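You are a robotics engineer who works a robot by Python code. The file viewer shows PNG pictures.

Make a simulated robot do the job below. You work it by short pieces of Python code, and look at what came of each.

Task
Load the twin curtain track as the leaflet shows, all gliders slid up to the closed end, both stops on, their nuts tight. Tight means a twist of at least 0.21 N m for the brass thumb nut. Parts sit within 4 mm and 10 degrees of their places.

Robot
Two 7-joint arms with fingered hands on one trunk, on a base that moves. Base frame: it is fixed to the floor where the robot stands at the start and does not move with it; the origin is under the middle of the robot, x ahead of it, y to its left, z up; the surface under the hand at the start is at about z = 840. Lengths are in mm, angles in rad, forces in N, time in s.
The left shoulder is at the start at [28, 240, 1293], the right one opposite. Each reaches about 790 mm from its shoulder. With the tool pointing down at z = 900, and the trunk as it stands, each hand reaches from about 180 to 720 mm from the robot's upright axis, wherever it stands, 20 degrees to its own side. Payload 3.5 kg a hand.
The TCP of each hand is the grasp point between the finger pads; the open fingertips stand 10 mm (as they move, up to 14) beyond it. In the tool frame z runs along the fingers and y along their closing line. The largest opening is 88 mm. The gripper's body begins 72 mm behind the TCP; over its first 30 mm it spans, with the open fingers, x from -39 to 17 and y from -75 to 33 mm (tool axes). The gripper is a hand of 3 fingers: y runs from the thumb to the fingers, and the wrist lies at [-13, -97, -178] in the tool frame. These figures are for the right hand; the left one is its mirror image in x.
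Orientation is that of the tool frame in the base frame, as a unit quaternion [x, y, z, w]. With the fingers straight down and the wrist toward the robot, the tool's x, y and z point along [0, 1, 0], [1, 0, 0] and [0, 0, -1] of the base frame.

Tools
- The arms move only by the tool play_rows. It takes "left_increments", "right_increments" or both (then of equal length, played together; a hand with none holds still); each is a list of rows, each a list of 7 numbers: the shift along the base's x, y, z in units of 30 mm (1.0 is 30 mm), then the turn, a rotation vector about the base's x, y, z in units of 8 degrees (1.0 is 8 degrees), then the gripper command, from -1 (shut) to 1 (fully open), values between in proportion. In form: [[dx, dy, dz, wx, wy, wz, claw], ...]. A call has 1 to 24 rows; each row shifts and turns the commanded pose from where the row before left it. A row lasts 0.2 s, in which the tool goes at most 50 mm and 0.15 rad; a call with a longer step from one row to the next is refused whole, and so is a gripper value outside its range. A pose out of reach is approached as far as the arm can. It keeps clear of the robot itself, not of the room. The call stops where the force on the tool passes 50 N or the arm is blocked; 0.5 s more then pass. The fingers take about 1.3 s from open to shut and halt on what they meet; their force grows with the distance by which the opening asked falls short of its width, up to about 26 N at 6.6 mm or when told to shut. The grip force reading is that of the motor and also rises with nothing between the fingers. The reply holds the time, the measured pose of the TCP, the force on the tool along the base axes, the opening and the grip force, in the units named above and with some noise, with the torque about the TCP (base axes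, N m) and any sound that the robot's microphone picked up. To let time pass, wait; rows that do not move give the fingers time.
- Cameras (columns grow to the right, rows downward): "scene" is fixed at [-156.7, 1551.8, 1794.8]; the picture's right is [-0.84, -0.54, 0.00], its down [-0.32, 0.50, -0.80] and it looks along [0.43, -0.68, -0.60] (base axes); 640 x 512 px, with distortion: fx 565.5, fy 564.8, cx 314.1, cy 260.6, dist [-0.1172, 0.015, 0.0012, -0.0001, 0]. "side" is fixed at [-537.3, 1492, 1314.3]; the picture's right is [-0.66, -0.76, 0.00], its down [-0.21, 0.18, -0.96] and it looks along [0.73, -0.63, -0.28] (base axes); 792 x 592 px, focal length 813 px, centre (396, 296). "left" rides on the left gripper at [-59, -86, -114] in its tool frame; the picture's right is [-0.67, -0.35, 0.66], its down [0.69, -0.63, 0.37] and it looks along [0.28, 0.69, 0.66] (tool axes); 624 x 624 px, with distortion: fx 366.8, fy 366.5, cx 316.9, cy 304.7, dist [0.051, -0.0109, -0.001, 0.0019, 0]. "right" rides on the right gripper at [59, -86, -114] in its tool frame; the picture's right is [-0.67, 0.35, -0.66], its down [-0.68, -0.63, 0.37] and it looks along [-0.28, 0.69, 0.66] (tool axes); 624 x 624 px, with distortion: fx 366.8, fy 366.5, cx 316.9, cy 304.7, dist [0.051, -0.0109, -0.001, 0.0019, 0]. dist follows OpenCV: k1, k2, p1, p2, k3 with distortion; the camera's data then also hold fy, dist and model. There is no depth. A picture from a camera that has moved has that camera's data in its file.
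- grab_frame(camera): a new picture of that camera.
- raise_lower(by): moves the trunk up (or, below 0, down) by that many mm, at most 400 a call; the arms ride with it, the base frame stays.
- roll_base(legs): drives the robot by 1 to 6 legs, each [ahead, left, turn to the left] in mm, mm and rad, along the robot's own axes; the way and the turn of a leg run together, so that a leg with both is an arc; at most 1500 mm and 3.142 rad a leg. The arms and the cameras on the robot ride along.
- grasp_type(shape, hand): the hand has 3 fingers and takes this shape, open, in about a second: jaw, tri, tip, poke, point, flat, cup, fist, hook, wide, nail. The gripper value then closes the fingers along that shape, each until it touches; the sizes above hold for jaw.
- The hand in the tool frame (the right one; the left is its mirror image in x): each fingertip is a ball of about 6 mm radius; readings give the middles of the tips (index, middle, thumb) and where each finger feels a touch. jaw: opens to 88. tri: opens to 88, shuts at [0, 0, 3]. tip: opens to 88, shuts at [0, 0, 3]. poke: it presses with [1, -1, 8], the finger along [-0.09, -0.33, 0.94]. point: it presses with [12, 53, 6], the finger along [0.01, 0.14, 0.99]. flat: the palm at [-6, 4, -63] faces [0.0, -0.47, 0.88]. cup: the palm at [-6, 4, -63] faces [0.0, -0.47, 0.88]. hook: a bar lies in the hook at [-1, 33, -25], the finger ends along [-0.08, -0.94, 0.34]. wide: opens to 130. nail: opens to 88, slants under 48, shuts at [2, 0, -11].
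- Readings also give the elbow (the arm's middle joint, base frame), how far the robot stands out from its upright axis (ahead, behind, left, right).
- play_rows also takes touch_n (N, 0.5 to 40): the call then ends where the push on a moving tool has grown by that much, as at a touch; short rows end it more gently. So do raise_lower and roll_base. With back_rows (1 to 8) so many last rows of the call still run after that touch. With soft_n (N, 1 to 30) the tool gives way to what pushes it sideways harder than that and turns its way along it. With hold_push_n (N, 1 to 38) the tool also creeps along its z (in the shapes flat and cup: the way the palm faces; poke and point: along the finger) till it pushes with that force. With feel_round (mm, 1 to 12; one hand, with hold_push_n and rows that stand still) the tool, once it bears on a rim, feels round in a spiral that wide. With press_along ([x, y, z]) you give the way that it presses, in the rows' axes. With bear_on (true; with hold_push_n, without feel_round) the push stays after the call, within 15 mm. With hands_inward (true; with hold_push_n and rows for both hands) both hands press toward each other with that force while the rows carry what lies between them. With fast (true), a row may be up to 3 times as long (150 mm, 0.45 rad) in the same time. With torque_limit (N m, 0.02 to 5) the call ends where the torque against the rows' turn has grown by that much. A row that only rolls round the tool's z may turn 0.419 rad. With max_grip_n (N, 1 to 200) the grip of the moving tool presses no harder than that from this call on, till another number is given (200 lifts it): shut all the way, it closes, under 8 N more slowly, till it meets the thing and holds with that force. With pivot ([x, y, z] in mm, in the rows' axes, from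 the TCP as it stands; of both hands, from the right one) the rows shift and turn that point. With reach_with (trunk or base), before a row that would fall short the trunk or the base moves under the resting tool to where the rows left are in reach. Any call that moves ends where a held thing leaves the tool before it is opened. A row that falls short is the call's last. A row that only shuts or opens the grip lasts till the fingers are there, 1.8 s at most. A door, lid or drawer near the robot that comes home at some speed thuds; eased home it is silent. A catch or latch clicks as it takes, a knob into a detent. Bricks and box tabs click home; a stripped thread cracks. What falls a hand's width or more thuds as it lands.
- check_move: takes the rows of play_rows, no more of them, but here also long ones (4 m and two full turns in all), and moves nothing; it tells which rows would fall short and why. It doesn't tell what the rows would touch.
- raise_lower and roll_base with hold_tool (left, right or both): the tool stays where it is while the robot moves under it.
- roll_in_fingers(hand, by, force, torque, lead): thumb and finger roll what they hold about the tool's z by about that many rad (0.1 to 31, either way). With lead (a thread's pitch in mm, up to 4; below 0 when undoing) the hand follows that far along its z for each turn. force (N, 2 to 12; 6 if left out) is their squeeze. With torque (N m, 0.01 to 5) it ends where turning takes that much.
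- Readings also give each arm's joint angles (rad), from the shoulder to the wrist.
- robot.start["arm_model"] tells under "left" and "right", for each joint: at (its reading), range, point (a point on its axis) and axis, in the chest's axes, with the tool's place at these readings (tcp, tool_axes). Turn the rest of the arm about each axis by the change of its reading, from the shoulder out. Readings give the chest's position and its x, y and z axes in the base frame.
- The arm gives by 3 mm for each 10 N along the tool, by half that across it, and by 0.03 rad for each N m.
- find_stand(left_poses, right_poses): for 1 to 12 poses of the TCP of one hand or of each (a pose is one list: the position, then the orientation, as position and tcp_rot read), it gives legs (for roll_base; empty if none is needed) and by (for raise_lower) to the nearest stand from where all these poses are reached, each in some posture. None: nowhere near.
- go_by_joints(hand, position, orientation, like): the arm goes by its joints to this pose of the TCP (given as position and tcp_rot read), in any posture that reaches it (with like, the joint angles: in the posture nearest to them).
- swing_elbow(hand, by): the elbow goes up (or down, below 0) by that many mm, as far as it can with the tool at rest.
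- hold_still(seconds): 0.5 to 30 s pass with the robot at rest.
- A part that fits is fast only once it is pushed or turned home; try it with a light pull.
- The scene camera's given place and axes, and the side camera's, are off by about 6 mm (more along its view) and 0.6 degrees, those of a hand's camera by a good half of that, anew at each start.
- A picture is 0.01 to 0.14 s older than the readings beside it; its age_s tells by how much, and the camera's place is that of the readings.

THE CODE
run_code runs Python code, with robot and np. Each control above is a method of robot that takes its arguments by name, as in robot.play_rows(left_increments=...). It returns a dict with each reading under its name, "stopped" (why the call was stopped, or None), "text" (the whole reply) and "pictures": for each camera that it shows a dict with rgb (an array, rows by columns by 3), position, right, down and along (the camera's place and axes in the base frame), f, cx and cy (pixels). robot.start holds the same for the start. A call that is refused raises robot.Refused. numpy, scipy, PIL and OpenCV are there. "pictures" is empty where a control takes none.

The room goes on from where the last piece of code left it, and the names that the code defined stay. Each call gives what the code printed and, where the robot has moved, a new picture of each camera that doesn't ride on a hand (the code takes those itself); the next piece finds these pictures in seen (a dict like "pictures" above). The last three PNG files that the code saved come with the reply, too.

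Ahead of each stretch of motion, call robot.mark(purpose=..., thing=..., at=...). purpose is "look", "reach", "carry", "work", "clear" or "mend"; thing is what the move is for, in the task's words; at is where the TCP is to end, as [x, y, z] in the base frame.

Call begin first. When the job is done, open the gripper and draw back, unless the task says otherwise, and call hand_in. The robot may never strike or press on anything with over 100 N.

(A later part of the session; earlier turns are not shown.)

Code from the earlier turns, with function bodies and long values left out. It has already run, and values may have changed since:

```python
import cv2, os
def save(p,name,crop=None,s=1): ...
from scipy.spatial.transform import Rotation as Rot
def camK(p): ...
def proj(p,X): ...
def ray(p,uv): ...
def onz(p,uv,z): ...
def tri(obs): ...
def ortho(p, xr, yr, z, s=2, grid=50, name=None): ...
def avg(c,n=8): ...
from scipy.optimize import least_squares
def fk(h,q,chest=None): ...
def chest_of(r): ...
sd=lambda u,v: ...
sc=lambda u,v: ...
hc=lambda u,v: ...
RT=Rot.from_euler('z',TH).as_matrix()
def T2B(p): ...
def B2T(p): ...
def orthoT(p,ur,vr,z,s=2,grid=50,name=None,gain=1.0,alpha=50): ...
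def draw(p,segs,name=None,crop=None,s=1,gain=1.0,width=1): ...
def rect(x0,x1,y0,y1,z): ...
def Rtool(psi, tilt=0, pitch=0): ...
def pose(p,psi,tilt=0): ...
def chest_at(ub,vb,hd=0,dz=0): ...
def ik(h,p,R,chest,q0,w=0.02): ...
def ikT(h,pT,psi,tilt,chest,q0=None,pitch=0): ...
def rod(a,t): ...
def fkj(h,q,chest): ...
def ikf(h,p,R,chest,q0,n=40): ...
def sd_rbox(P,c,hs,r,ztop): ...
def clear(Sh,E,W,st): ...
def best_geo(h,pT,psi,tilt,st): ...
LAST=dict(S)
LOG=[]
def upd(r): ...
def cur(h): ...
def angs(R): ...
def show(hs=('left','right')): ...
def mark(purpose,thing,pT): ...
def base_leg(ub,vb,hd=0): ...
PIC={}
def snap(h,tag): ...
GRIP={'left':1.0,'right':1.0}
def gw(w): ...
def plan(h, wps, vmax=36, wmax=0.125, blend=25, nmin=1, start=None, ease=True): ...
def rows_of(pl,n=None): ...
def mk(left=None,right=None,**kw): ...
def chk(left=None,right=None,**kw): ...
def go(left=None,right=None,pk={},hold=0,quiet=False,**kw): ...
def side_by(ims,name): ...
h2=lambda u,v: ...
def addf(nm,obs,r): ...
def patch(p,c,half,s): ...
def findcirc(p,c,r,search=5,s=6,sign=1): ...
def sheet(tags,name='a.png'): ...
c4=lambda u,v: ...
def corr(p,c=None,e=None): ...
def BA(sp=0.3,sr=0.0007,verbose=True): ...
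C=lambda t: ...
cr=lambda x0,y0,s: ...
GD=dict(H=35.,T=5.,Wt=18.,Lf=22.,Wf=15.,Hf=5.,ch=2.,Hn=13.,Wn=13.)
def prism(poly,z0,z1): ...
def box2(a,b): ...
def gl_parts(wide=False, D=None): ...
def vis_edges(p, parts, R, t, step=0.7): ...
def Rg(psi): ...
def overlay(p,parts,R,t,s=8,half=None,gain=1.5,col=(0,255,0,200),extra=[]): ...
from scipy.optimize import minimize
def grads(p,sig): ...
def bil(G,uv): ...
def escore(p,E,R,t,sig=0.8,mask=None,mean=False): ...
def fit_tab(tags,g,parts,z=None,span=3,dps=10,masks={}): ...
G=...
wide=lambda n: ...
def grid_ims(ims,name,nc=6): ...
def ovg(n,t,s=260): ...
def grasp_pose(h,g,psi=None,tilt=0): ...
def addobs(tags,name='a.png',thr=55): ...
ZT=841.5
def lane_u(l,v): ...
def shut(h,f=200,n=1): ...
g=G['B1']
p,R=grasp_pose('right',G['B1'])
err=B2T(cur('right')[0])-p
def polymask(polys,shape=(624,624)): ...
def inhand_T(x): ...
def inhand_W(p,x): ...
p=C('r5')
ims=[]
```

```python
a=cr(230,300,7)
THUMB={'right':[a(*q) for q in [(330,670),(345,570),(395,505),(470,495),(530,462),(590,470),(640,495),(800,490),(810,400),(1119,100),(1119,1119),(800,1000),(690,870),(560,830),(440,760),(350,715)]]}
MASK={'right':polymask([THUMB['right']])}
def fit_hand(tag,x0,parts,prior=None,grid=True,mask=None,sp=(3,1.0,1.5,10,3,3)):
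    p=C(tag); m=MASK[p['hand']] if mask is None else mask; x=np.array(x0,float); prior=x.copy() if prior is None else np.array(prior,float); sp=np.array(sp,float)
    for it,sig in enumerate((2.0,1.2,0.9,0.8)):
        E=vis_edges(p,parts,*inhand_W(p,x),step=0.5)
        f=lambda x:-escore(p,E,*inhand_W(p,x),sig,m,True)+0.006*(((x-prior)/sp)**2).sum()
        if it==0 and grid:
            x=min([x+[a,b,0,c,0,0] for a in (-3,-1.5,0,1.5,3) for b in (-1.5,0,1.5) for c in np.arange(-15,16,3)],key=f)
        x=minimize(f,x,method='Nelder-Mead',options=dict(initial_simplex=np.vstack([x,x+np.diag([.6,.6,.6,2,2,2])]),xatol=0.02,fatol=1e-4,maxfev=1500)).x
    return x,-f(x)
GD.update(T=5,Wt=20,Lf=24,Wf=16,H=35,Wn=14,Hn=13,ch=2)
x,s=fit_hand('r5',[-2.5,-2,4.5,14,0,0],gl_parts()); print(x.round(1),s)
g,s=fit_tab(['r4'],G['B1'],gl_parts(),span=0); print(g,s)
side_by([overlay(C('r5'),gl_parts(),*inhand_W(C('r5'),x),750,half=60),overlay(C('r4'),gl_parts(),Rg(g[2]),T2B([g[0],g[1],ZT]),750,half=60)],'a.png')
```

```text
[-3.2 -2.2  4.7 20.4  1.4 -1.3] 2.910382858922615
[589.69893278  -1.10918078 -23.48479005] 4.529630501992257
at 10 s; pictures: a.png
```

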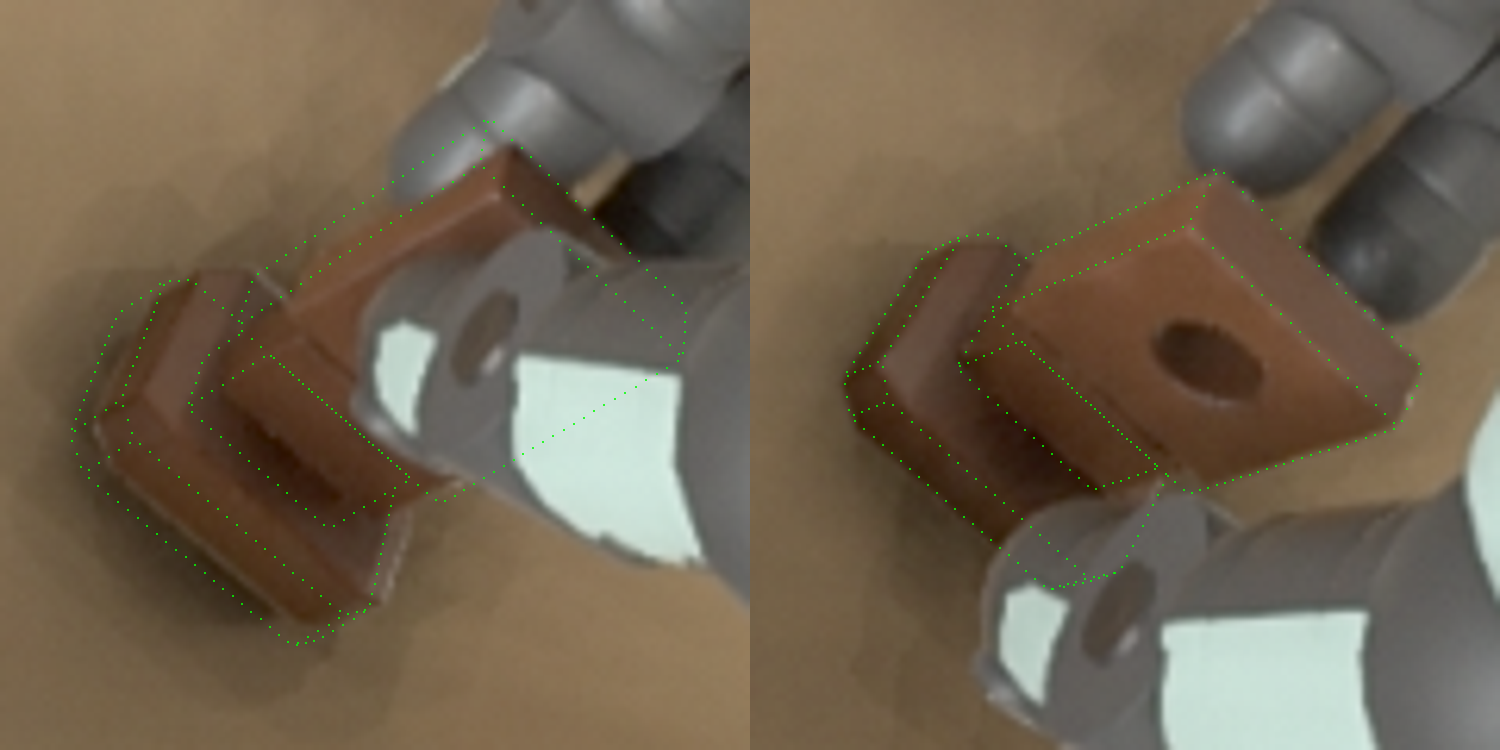

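```python
def corners(D):
    a,b,c,t=D['Wf']/2,D['Lf']/2,D['ch'],D['T']/2; H,Hn,Hf=D['H'],D['Hn'],D['Hf']; w=D['Wt']/2; n=D['Wn']/2
    return np.array([(t,w,H),(-t,w,H),(t,w,Hn),(-t,w,Hn),(-t,n,Hf),(t,n,Hf),(-t,-n,Hf),(a,b-c,Hf),(a-c,b,Hf),(-a+c,b,Hf),(-a,b-c,Hf),(-a,-b+c,Hf),(-a+c,-b,Hf),(a-c,b,0),(-a+c,b,0),(-a,b-c,0),(-a,-b+c,0)])
a=cr(230,300,7)
uv=np.array([a(*q) for q in [(517,378),(503,432),(290,512),(270,566),(197,652),(212,595),(358,796),(222,517),(170,520),(107,655),(112,690),(340,885),(374,892),(118,553),(55,690),(66,730),(285,912)]])
keys=['T','Wt','Lf','Wf','Hf','ch','Hn','Wn']; p=C('r5')
def f(z):
    D=dict(GD); D.update(zip(keys,z[6:])); R,t=inhand_W(p,z[:6])
    return np.r_[(proj(p,corners(D)@R.T+t)-uv).ravel()/0.6,(z[6:]-[GD[k] for k in keys])/1.0]
s=least_squares(f,np.r_[x,[GD[k] for k in keys]]); print(s.x[:6].round(1),dict(zip(keys,s.x[6:].round(1))),np.abs(s.fun).max())
x=s.x[:6]; D=dict(GD); D.update(zip(keys,s.x[6:])); R,t=inhand_W(p,x); print('lowest',(gl_parts(False,D)[0][0]@R.T+t)[:,2].min(),B2T(t))
side_by([overlay(p,gl_parts(False,D),R,t,750,half=60),overlay(C('r4'),gl_parts(False,D),Rg(g[2]),T2B([g[0],g[1],ZT]),750,half=60)],'a.png')
```

```text
[-2.6 -5.4  0.1 11.7  0.1  0.5] {'T': np.float64(4.3), 'Wt': np.float64(18.7), 'Lf': np.float64(22.7), 'Wf': np.float64(15.3), 'Hf': np.float64(5.5), 'ch': np.float64(2.0), 'Hn': np.float64(15.6), 'Wn': np.float64(14.1)} 3.011068335363471
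lowest 845.0690873104926 [577.56205047   4.46009498 846.6126107 ]
at 10 s; pictures: a.png
```

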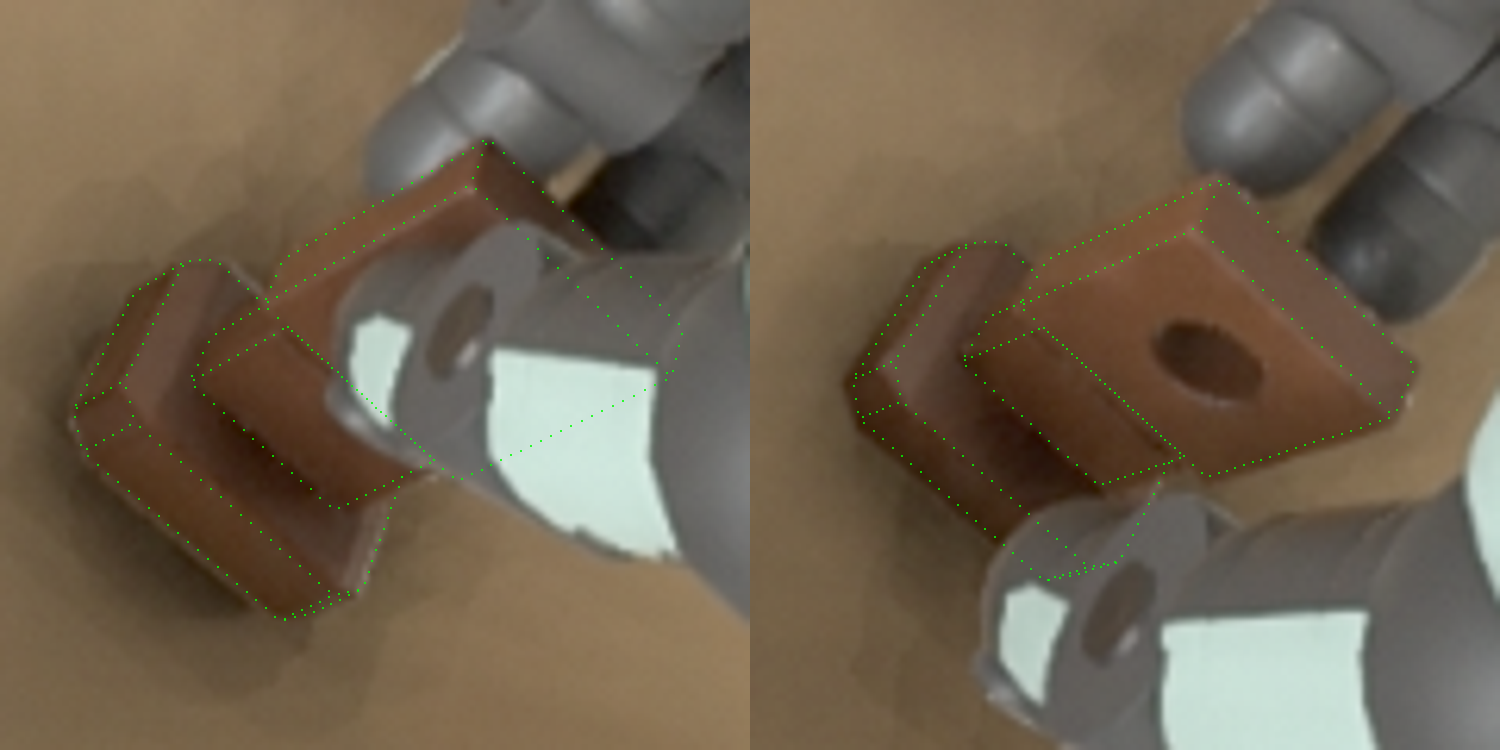

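```python
draw(C('r4'),[],'a.png',(230,320,350,440),10,1.7)
draw(C('r3'),[],'b.png',(200,350,300,450),11,1.7)
```

```text
at 10 s; pictures: a.png, b.png
```

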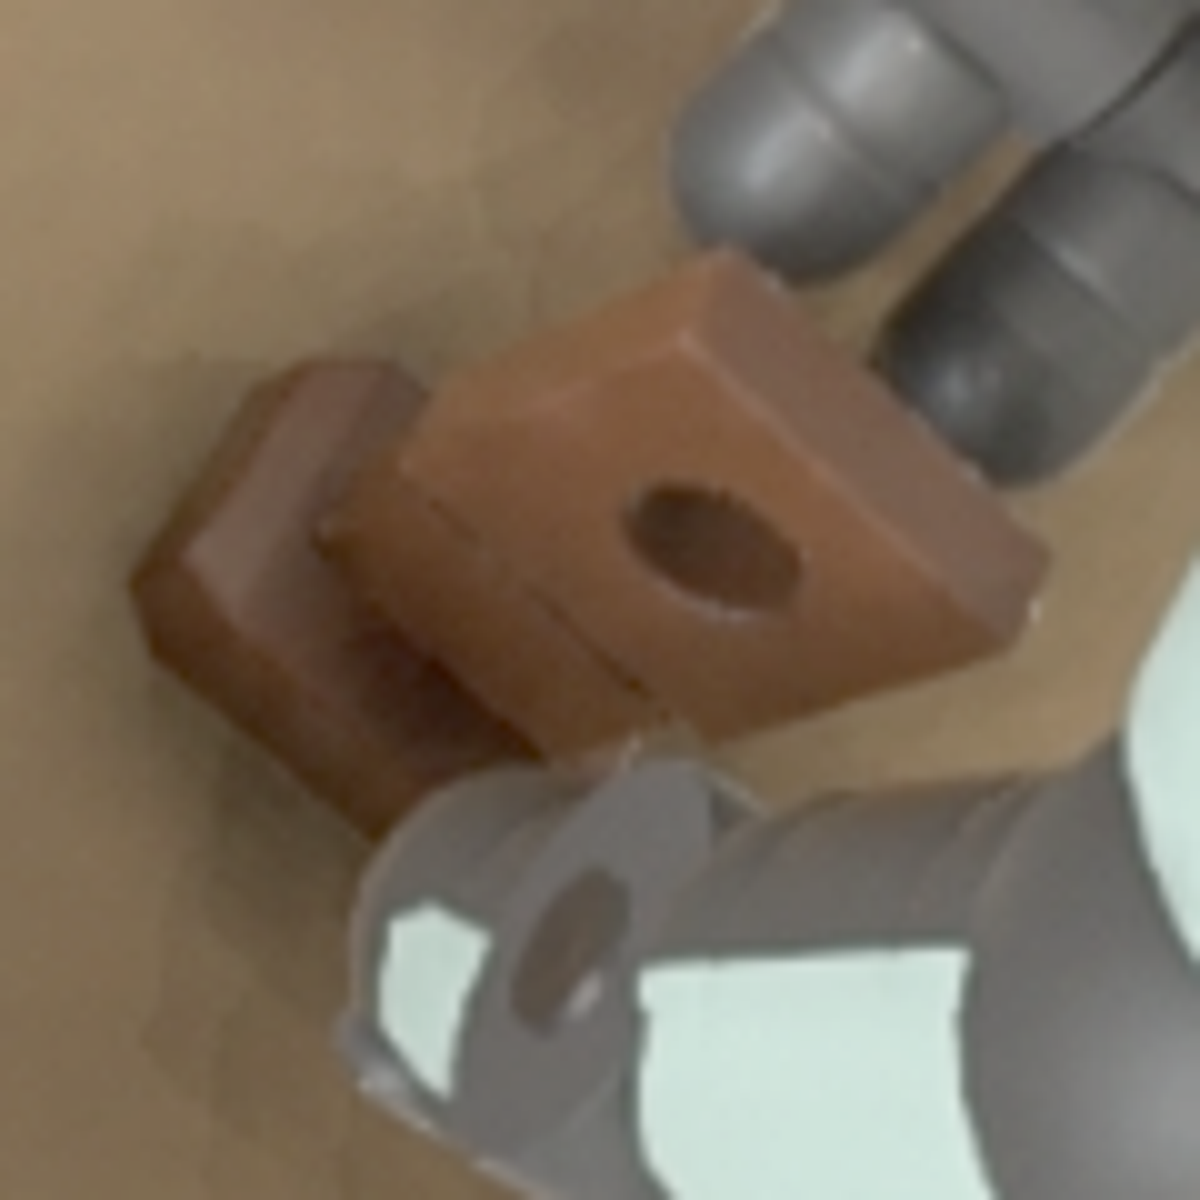

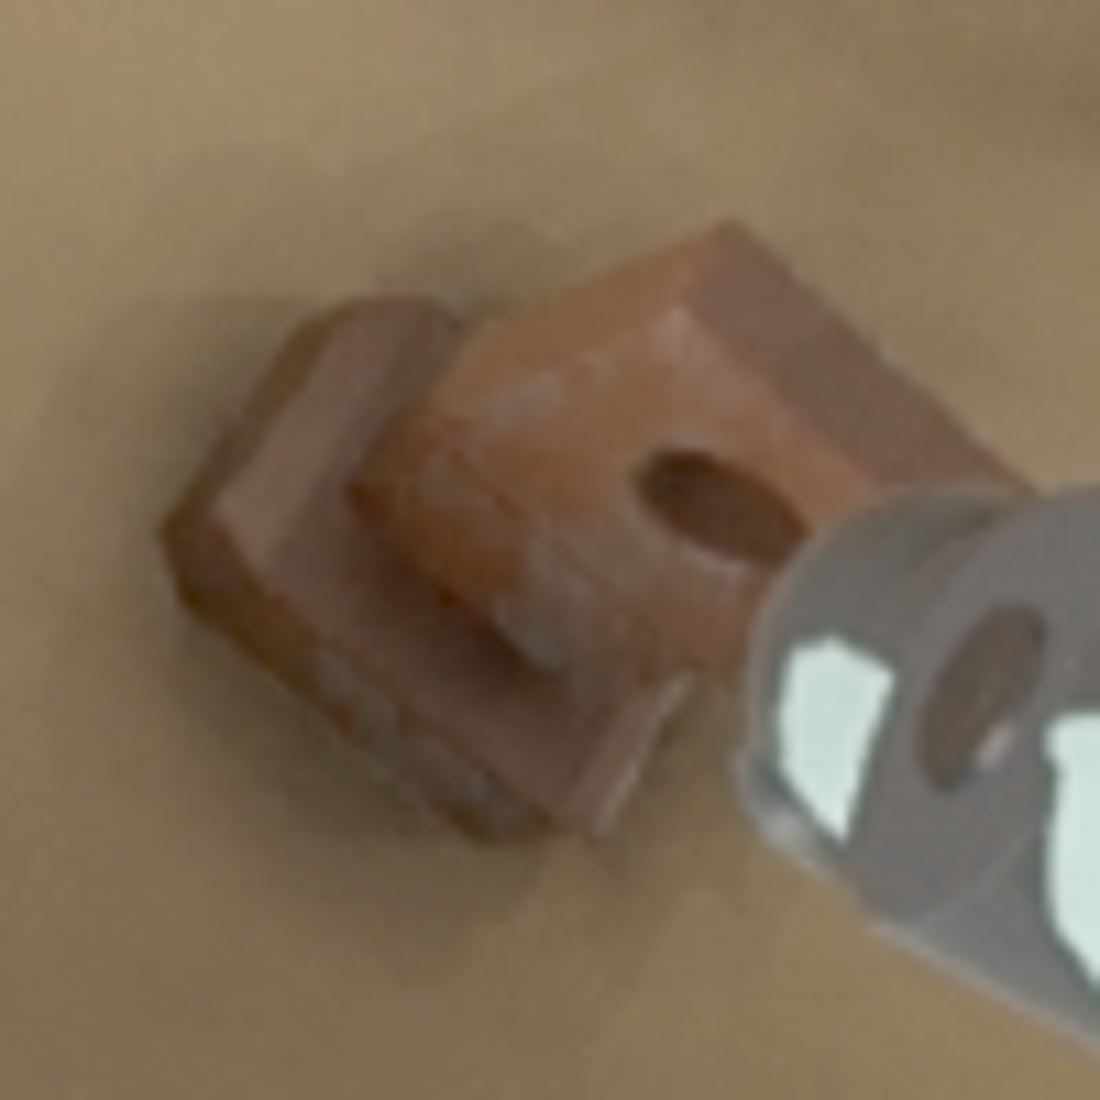

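```python
def cn(D,spec):
    a,b,c,t=D['Wf']/2,D['Lf']/2,D['ch'],D['T']/2; H,Hn,Hf=D['H'],D['Hn'],D['Hf']; w=D['Wt']/2; n=D['Wn']/2
    return np.array([eval(s_,dict(a=a,b=b,c=c,t=t,H=H,Hn=Hn,Hf=Hf,w=w,n=n)) for s_ in spec])
a4=cr(230,320,10); a3=cr(200,350,11); a2=cr(160,325,10); a1=cr(0,345,10)
PK={'r4':{'t,w,H':a4(727,243),'-t,w,H':a4(688,340),'t,-w,H':a4(1053,553),'-t,-w,H':a4(1010,650),'-t,w,Hn':a4(402,463),'-t,n,Hf':a4(315,540),'a,b-c,Hf':a4(383,358),'a-c,b,Hf':a4(312,357),'-a+c,b,Hf':a4(184,555),'a-c,b,0':a4(253,392),'-a+c,b,0':a4(127,583),'-a,b-c,0':a4(152,652)},
'r3':{'t,w,H':a3(728,217),'-t,w,H':a3(680,310),'-t,n,Hf':a3(350,490),'a,b-c,Hf':a3(420,297),'a-c,b,Hf':a3(358,297),'-a+c,b,Hf':a3(217,505),'a-c,b,0':a3(297,330),'-a+c,b,0':a3(160,530),'-a,b-c,0':a3(182,598),'-a,-b+c,0':a3(480,845),'-a+c,-b,Hf':a3(598,836)},
'r2':{'-t,w,H':a2(383,152),'t,w,H':a2(432,106),'t,-w,H':a2(637,325),'-t,-w,H':a2(585,368),'-a+c,b,0':a2(97,315),'-a,b-c,0':a2(103,358),'-a,-b+c,0':a2(282,543)},
'r1':{'-t,w,H':a1(52,180),'t,w,H':a1(118,138),'t,-w,H':a1(268,350),'-t,-w,H':a1(192,383)}}
keys=['T','Wt','Lf','Wf','Hf','ch','Hn','Wn','H']; tg=list(PK)
def f(z):
    D=dict(GD); D.update(zip(keys,z[10:19])); p=C('r5'); R,t=inhand_W(p,z[:6])
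    r=[(proj(p,corners(D)@R.T+t)-uv).ravel()/0.6,(z[10:19]-[GD[k] for k in keys])/2.0,[((gl_parts(False,D)[0][0]@R.T+t)[:,2].min()-z[9]-0.2)/0.4,(z[9]-841.5)/0.5]]
    for i,k in enumerate(tg):
        e=z[19+3*i:22+3*i]; r+=[(proj(C(k),cn(D,PK[k])@Rg(z[8]).T+T2B([z[6],z[7],z[9]])+e)-np.array(list(PK[k].values()))).ravel()/0.5,e/0.35]
    return np.concatenate(r)
s=least_squares(f,np.r_[x,g,841.5,[GD[k] for k in keys],np.zeros(12)],loss='soft_l1'); print(s.x[:6].round(1),s.x[6:10].round(1),{k:round(float(v),2) for k,v in zip(keys,s.x[10:19])},s.x[19:].round(1),np.abs(s.fun).max())
XH=s.x[:6].copy(); Dn=dict(zip(keys,s.x[10:19]))
```

```text
[-4.  -3.4  3.3 12.5  0.7  0.1] [ 5.889e+02 -5.000e-01 -2.270e+01  8.415e+02] {'T': 4.63, 'Wt': 19.08, 'Lf': 23.01, 'Wf': 15.91, 'Hf': 5.54, 'ch': 2.16, 'Hn': 15.88, 'Wn': 14.37, 'H': 35.37} [ 0.4  0.1  0.1 -0.2 -0.4  0.1 -0.3  0.3 -0.2  0.2 -0.   0. ] 3.7643264341116947
at 10 s; pictures: none, as the robot has not moved
```

```python
GD.update({k:float(v) for k,v in Dn.items()})
for t in ['r0','r1','r2','r3','r4','r5','l0','l1','l2']:
    p=PIC[t]; Rc=np.array([p['right'],p['down'],p['along']])
    print(t,(p['R'].T@(p['position']-p['tcp'])).round(2),np.degrees(Rot.from_matrix(Rc@p['R']).as_rotvec()).round(2),p['age_s'])
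for L in LOG:
    if 'right_position' in L:
        t,Rt,pts,J=fkj('right',L['right_joint angles'],chest_of(L)); print(L['time_s'],B2T(L['right_position']).round(1),'fk-read',B2T(t-L['right_position']).round(1),L['chest position'])
```

```text
r0 [  60.44  -86.46 -114.26] [  41.57  -46.84 -130.82] 0.041
r1 [  59.27  -86.42 -113.2 ] [  41.52  -46.86 -130.76] 0.038
r2 [  60.34  -86.59 -112.55] [  41.65  -46.88 -130.71] 0.045
r3 [  58.48  -86.74 -113.38] [  41.42  -46.66 -130.82] 0.023
r4 [  60.15  -85.55 -114.48] [  41.58  -46.7  -130.83] 0.021
r5 [  58.68  -86.1  -113.31] [  41.63  -46.64 -130.81] 0.052
l0 [ -58.7   -86.22 -113.56] [ 41.51  47.02 130.77] 0.053
l1 [ -57.43  -86.64 -113.51] [ 41.49  46.72 130.89] 0.05
l2 [ -58.78  -85.93 -113.19] [ 41.58  46.8  130.83] 0.023
4.1 [ 583.7  -95.  1115.4] fk-read [-4.4 -0.2  2.1] [66.4, 91.9, 1290.0]
6.3 [549.3  -7.7 976.9] fk-read [-2.1  0.7  1.5] [67.9, 94.4, 1289.5]
7.5 [591.9   2.  898.1] fk-read [-2.8 -1.   2.2] [68.3, 93.0, 1291.7]
8.4 [588.6  -0.9 868.3] fk-read [-1.9 -1.4  3.6] [68.2, 92.8, 1291.4]
9.0 [588.4   3.1 872.4] fk-read [-0.1 -0.4  3.2] [68.3, 93.0, 1291.4]
10.1 [588.4   2.7 872.2] fk-read [-0.4 -1.8  2.4] [68.3, 92.8, 1291.4]
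at 10 s; pictures: none, as the robot has not moved
```

```python
MNT={}
for h in ('left','right'):
    ps=[p for p in PIC.values() if p.get('hand')==h]
    M=Rot.from_matrix([np.array([p['right'],p['down'],p['along']])@p['R'] for p in ps]).mean().as_matrix()
    MNT[h]=[M,np.mean([p['R'].T@(p['position']-p['tcp']) for p in ps],0)]
    print(h,MNT[h][1])
mm=(MNT['right'][1]*6+MNT['left'][1]*[-1,1,1]*3)/9; MNT['right'][1]=mm; MNT['left'][1]=mm*[-1,1,1]; print(mm)
def fixpose(p):
    M,m=MNT[p['hand']]; Rc=camK(p)[2]; p['R']=Rc.T@M; p['tcp']=p['position']-p['R']@m
for p in PIC.values(): fixpose(p)
NS=[0]
def snap(h,tag=None):
    p=robot.grab_frame(camera=h)['pictures'][h]
    if tag is None: NS[0]+=1; tag=f'{h[0]}_{NS[0]}'
    p['hand']=h; p['tips']=np.array(LAST[h+'_fingertips']); p['touch']=LAST.get(h+'_touch'); fixpose(p); PIC[tag]=p
    LAST[h+'_position']=p['tcp'].tolist(); LAST[h+'_tcp_rot']=Rot.from_matrix(p['R']).as_quat().tolist()
    return tag
t=snap('right'); print(B2T(PIC[t]['tcp']),B2T(PIC['r5']['tcp']))
def tool_for(xh,uvz,psi=0.3,lean=0):
    # tool pose that puts the held glider's foot centre at uvz; lean>0: its top leans away from the robot
    Rl,tl=inhand_T(xh); Rw=Rg(psi)@Rot.from_euler('y',lean,degrees=True).as_matrix()
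    R=Rw@Rl.T; return B2T(T2B(uvz)-R@tl),R
def glider_now(tag,xh):
    R,t=inhand_W(PIC[tag],xh); M=RT.T@R
    return B2T(t).round(2),dict(psi=round(float(np.degrees(np.arctan2(M[1,0],M[0,0]))),1),lean=round(float(np.degrees(np.arcsin(M[0,2]))),1),roll=round(float(np.degrees(np.arcsin(M[1,2]))),1))
XH,s=fit_hand('r5',XH,gl_parts(),grid=False,sp=(1,.5,.5,3,2,2)); print(XH.round(1),glider_now('r5',XH))
p1,R1=tool_for(XH,[lane_u('B',5),5,876]); print(p1,angs(R1))
p0=B2T(cur('right')[0])
mark('carry','brown glider',p1)
go(right=[(p0+[0,0,42],None),(p1+[8,0,10],R1),(p1,R1)],pk=dict(vmax=25,blend=10))
t=snap('right'); x,s=fit_hand(t,XH,gl_parts(),grid=False,sp=(1,.5,.5,5,2,2)); print(x.round(1),s,glider_now(t,x),B2T(PIC[t]['tcp'])-p1,LAST.get('right_touch'))
overlay(C(t),gl_parts(),*inhand_W(C(t),x),1100,half=100).save('a.png')
```

```text
left [ -58.3060375   -86.26358984 -113.41939308]
right [  59.55852784  -86.31093118 -113.529056  ]
[  59.14103106  -86.29515073 -113.49250169]
[588.10925561   2.12790197 871.97864681] [588.10925561   2.12790197 871.97864681]
[-3.3 -3.3  2.9 14.4  1.6  1.8] (array([578.1 ,   3.53, 843.55]), {'psi': -24.1, 'lean': 12.6, 'roll': -7.0})
[522.49773858   8.48796823 905.88309541] (np.float64(2.4), np.float64(-1.9), np.float64(-14.3))
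>> ["right joints allow a turn about the tool's z of: [0.873, -3.84]"]
t 12.2 stopped None base [101.7  78.2] -0.074 chest z 1291.5
right [524.    9.1 906.1] (np.float64(2.2), np.float64(-1.8), np.float64(-14.2)) F [ 0.5 -0.6 -0.5] w 1.6 g 14.6 elb [ 270. -267. 1056.] q [0.564, 0.45, -1.124, 1.869, 0.298, -1.604, 1.728]
[-3.4 -3.4  2.7 15.   4.1 -5.3] 3.413445514617634 (array([521.42,   6.35, 877.72]), {'psi': 7.4, 'lean': 0.9, 'roll': -1.6}) [1.91913064 0.73679069 1.52224415] [[7.0, 0.0, 1.2], [-10.7, 2.0, 1.3], [-0.6, -5.3, 2.1]]
at 12 s; pictures: scene, side, a.png
```

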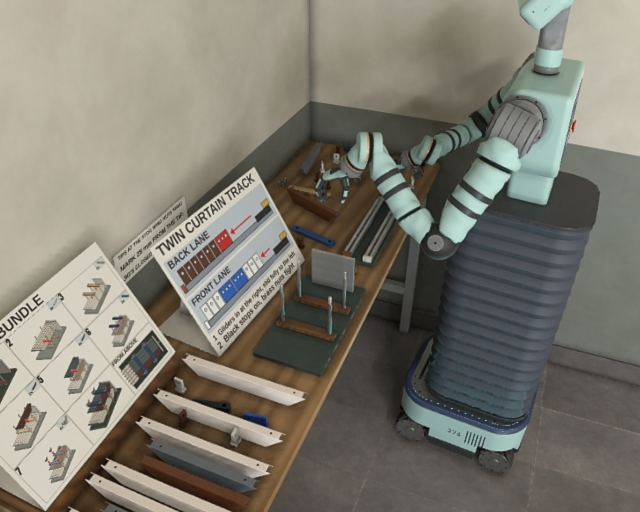

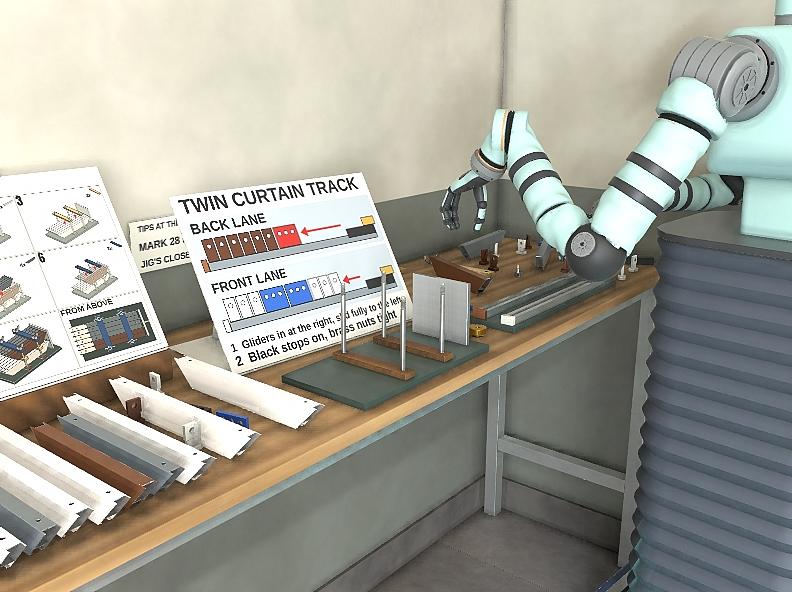

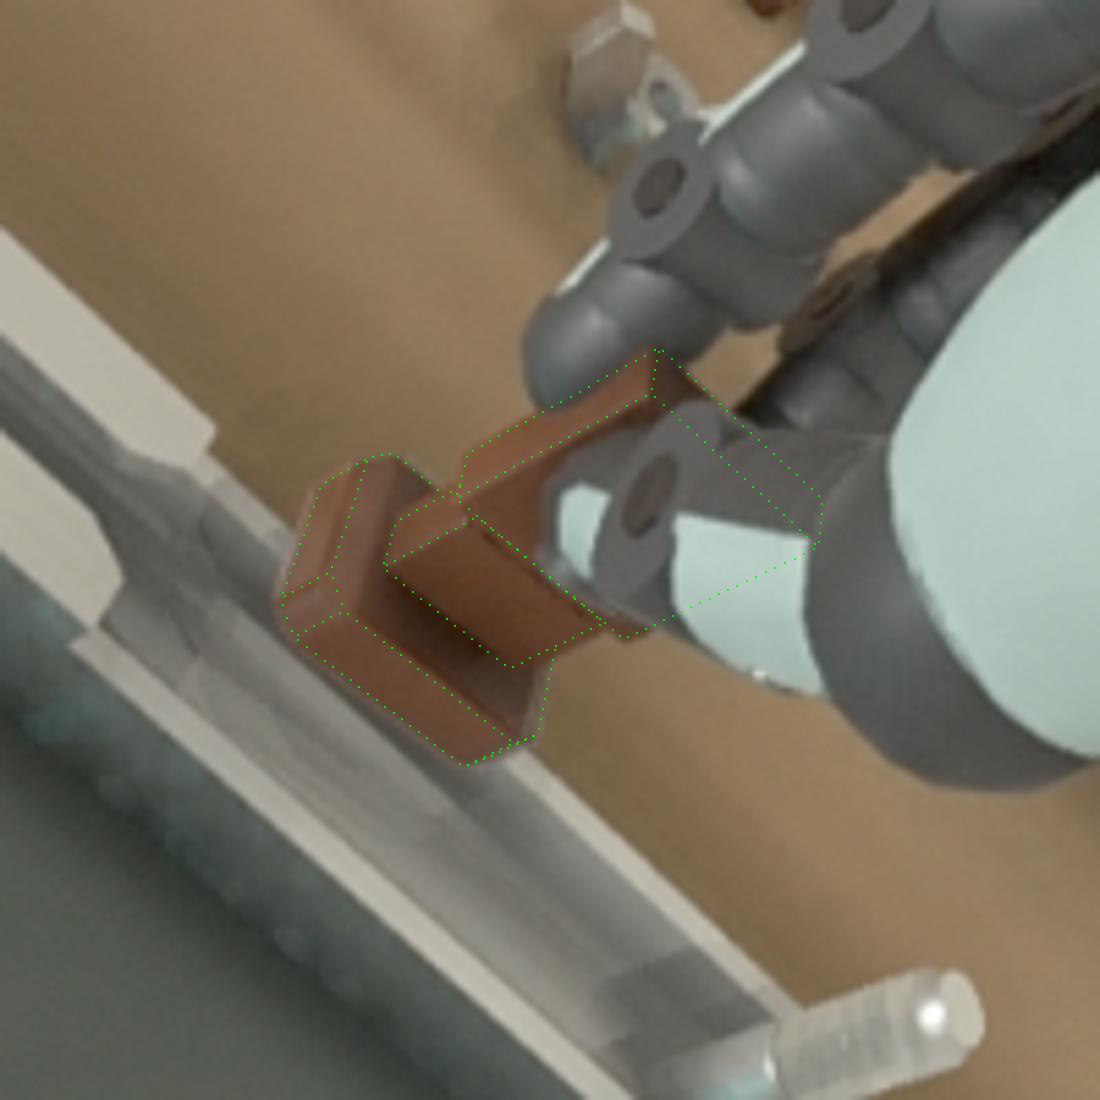

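```python
print(LAST['right_fingertips'])
def lane_lines():
    # local: x across, y along (bench v), z absolute
    L=[]
    for s in (1,-1):
        L+=[((s*8.5,-62.5,866.5),(s*8.5,24,866.5)),((s*11.5,-62.5,866.5),(s*11.5,22,866.5)),((s*11.5,26.2,869.2),(s*11.5,110,869.2)),((s*3.5,31,869.2),(s*3.5,110,869.2)),((s*6.2,26.2,869.2),(s*3.5,31,869.2)),((s*6.2,26.2,869.2),(s*11.5,26.2,869.2)),((s*8.5,-62.5,866.5),(s*11.5,-62.5,866.5))]
    pts=[];dirs=[]
    for a,b in L:
        a=np.array(a);b=np.array(b);n=int(np.linalg.norm(b-a)/0.7); pts.append(a+((np.arange(n)+.5)/n)[:,None]*(b-a)); dirs.append(np.tile((b-a)/np.linalg.norm(b-a),(n,1)))
    pts=np.vstack(pts); return pts,np.vstack(dirs),np.ones(len(pts),bool)
LE=lane_lines()
HANDPOLY={'right':[h2(*q) for q in [(560,790),(560,660),(690,540),(850,460),(930,455),(1247,560),(1247,1130),(1100,1030),(970,830),(770,925),(690,925),(640,880),(560,830)]]}
HANDPOLY['left']=[(2*316.9-u+4,v-4) for u,v in HANDPOLY['right']]
def part_mask(p,parts,R,t,dil=5):
    m=np.zeros((624,624),np.uint8)
    for V,F in parts: cv2.fillConvexPoly(m,cv2.convexHull(np.round(proj(p,V@R.T+t)).astype(np.int32)),1)
    return cv2.dilate(m,np.ones((dil,dil),np.uint8))==0
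def fit_lane(tag,l,mask=None):
    p=C(tag); m=polymask([HANDPOLY[p['hand']]])
    if mask is not None: m&=mask
    u0=lane_u(l,0); x=np.zeros(4)
    for it,sig in enumerate((1.6,0.9)):
        f=lambda x:-escore(p,LE,Rg(0.3+x[3]),T2B([u0+x[0],x[1],x[2]]),sig,m,True)+0.01*((x/[3,3,0.7,0.5])**2).sum()
        if it==0: x=min([np.array([a,b,0,0.]) for a in np.arange(-2,2.1,.5) for b in (-2,-1,0,1,2)],key=f)
        x=minimize(f,x,method='Nelder-Mead',options=dict(initial_simplex=np.vstack([x,x+np.diag([.4,.4,.4,.3])]),xatol=0.02,fatol=1e-4)).x
    return x,-f(x)
def ov_all(tag,xh,parts,l,lx,name='a.png',half=110,size=1100):
    p=C(tag); X=LE[0][::2]@Rg(0.3+lx[3]).T+T2B([lane_u(l,0)+lx[0],lx[1],lx[2]])
    im=overlay(p,parts,*inhand_W(p,xh),size,half=half,extra=[(np.array([q,q+[0,0.15,0]]),'red') for q in X])
    if name: im.save(name)
    return im
tB=t
for k in ('r2','r3'): print(k,fit_lane(k,'B'),fit_lane(k,'F') if k=='r2' else '')
lx,s=fit_lane(t,'B',part_mask(C(t),gl_parts(),*inhand_W(C(t),x))); print(lx.round(2),s)
ov_all(t,x,gl_parts(),'B',lx)
```

```text
[[7.9, 2.6, 2.5], [-10.5, 5.1, 3.5], [-0.7, -5.0, 0.5]]
r2 (array([-0.2695927 ,  0.14060591, -0.14706328,  0.03313068]), np.float64(7.676920379167104)) (array([ 0.43827213, -0.08432824,  0.10170206, -0.00218705]), np.float64(7.793892681206469))
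r3 (array([ 0.11963067, -0.77124511, -0.85800895,  0.08477217]), np.float64(7.128661645402909)) 
[-0.72 -0.75 -0.13 -0.24] 6.722612778837453
at 12 s; pictures: a.png
```

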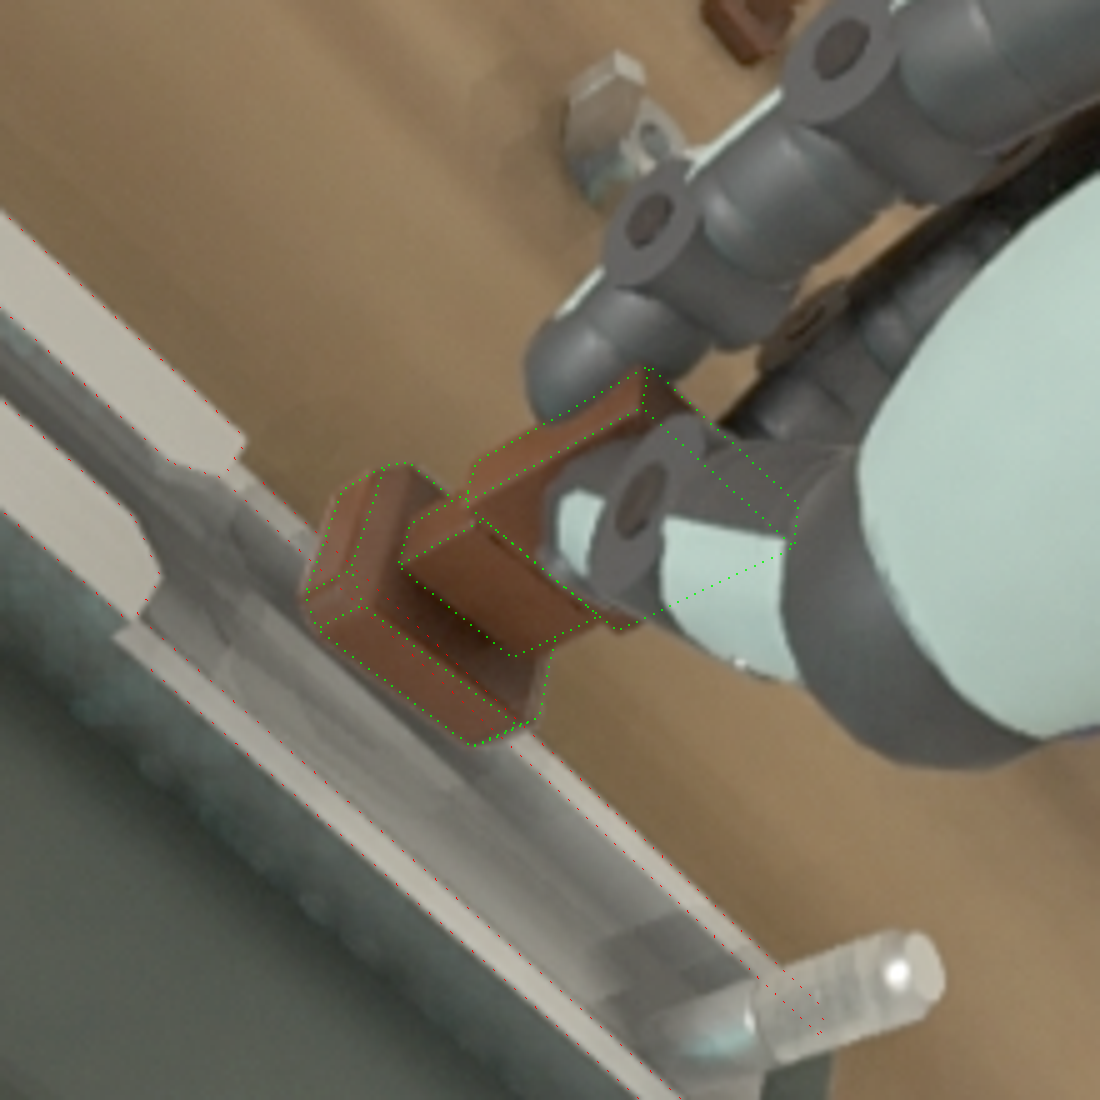

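```python
XH=x
p1,R1=tool_for(XH,[lane_u('B',5)+lx[0],5,868.8],psi=0.2); print(p1,angs(R1))
go(right=[(p1,R1)],pk=dict(nmin=2,vmax=10))
def look(h,xh,parts,l,name='a.png',sp=(1,.5,.5,5,3,4),grid=False):
    t=snap(h); x,s=fit_hand(t,xh,parts,grid=grid,sp=sp); lx,s2=fit_lane(t,l,part_mask(C(t),parts,*inhand_W(C(t),x)))
    g,a=glider_now(t,x); du=g[0]-lane_u(l,g[1])-lx[0]
    print(t,'inhand',x.round(1),round(s,2),'foot',g,a,'lane',lx.round(2),round(s2,1),'du %.2f'%du,'tips',LAST[h+'_fingertips'])
    ov_all(t,x,parts,l,lx,name); return t,x,lx
t,x,lx=look('right',XH,gl_parts(),'B'); print(B2T(PIC[t]['tcp'])-p1)
```

```text
[522.43020905   8.36977757 898.43269981] (np.float64(-4.7), np.float64(-3.5), np.float64(-15.1))
>> ["right joints allow a turn about the tool's z of: [0.698, -4.014]"]
t 13.1 stopped None base [101.7  78.2] -0.074 chest z 1291.4
right [521.6   7.8 896.7] (np.float64(-4.1), np.float64(-3.8), np.float64(-14.9)) F [ 0.2  0.3 -0.3] w 1.6 g 14.6 elb [ 261. -246. 1041.] q [0.513, 0.363, -1.098, 1.815, 0.246, -1.733, 1.794]
r_3 inhand [-2.3 -3.6  2.4 15.6  4.2 -4.9] 3.71 foot [518.77   5.89 868.77] {'psi': 0.4, 'lean': 0.8, 'roll': 0.1} lane [-1.    0.12 -0.52 -0.05] 6.8 du -0.40 tips [[7.7, 2.7, 3.4], [-7.4, 5.2, 2.0], [1.6, -5.2, 0.6]]
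[-0.2739577  -0.22094054 -0.16386241]
at 13 s; pictures: scene, side, a.png
```

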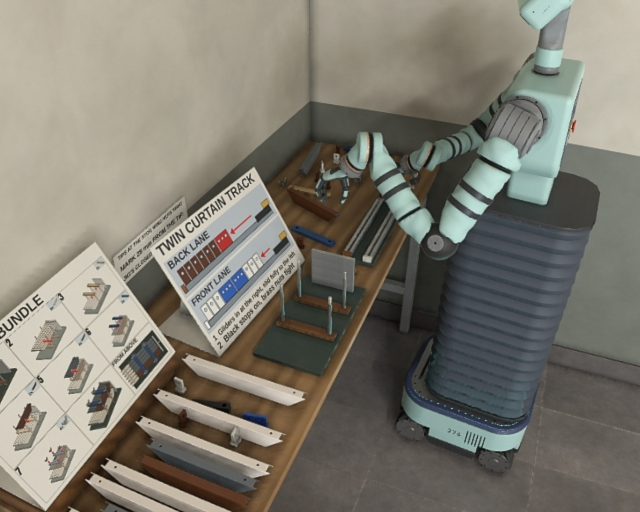

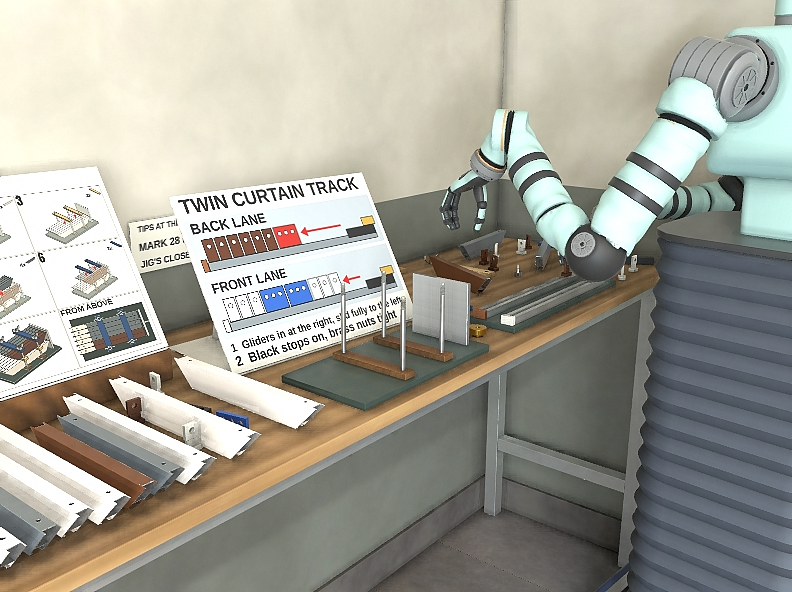

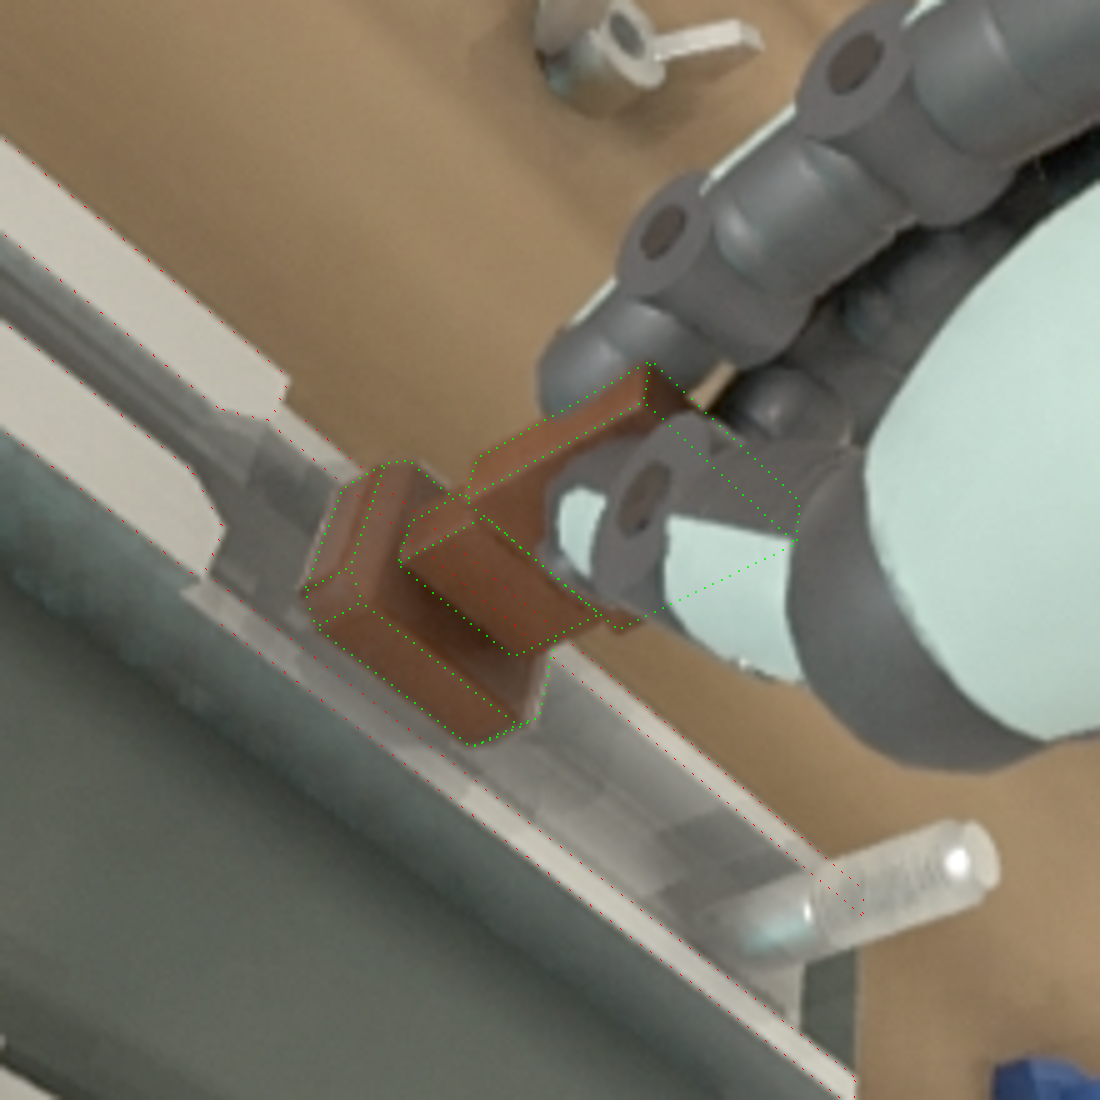

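```python
XH=x
def rel(h,d,n,**kw):
    d=T2B(d)/n/30; r=upd(robot.play_rows(**{h+'_increments':[[float(d[0]),float(d[1]),float(d[2]),0,0,0,GRIP[h]]]*n},**kw))
    ex=[l for l in r['text'].split('\n') if not any(l.startswith(x) for x in ('time_s','left_','right_','trunk travel','robot x','stands out','chest ','left joints','right joints'))]
    if ex: print('>>',ex)
    show(h); return r
d1=T2B([0.6,0,-1.5])/30; d2=T2B([0,0,-2])/30
r=upd(robot.play_rows(right_increments=[[*map(float,d1),0,0,0,-1]]+[[*map(float,d2),0,0,0,-1]]*4,touch_n=2)); show('right')
t,x,lx=look('right',XH,gl_parts(),'B')
```

```text
t 14.3 stopped stopped in row 4 (right hand): the force on the tool changed by as much as was asked; the commanded pose now lies on the row's line, as far along as the tool got base [101.7  78.2] -0.074 chest z 1291.4
right [523.4   7.6 893.3] (np.float64(-4.0), np.float64(-3.8), np.float64(-14.8)) F [0.4 0.3 0.1] w 1.1 g 15.3 elb [ 260. -244. 1044.] q [0.513, 0.361, -1.101, 1.803, 0.237, -1.721, 1.794]
r_4 inhand [-1.8 -3.9  1.9 14.9  4.4 -3.6] 3.54 foot [519.1    5.78 865.66] {'psi': -0.8, 'lean': 0.1, 'roll': -0.1} lane [-1.15 -1.32 -0.74  0.07] 6.7 du 0.08 tips [[7.2, 3.8, 2.8], [-9.3, 4.9, 3.8], [1.6, -5.2, 0.6]]
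at 14 s; pictures: scene, side, a.png
```

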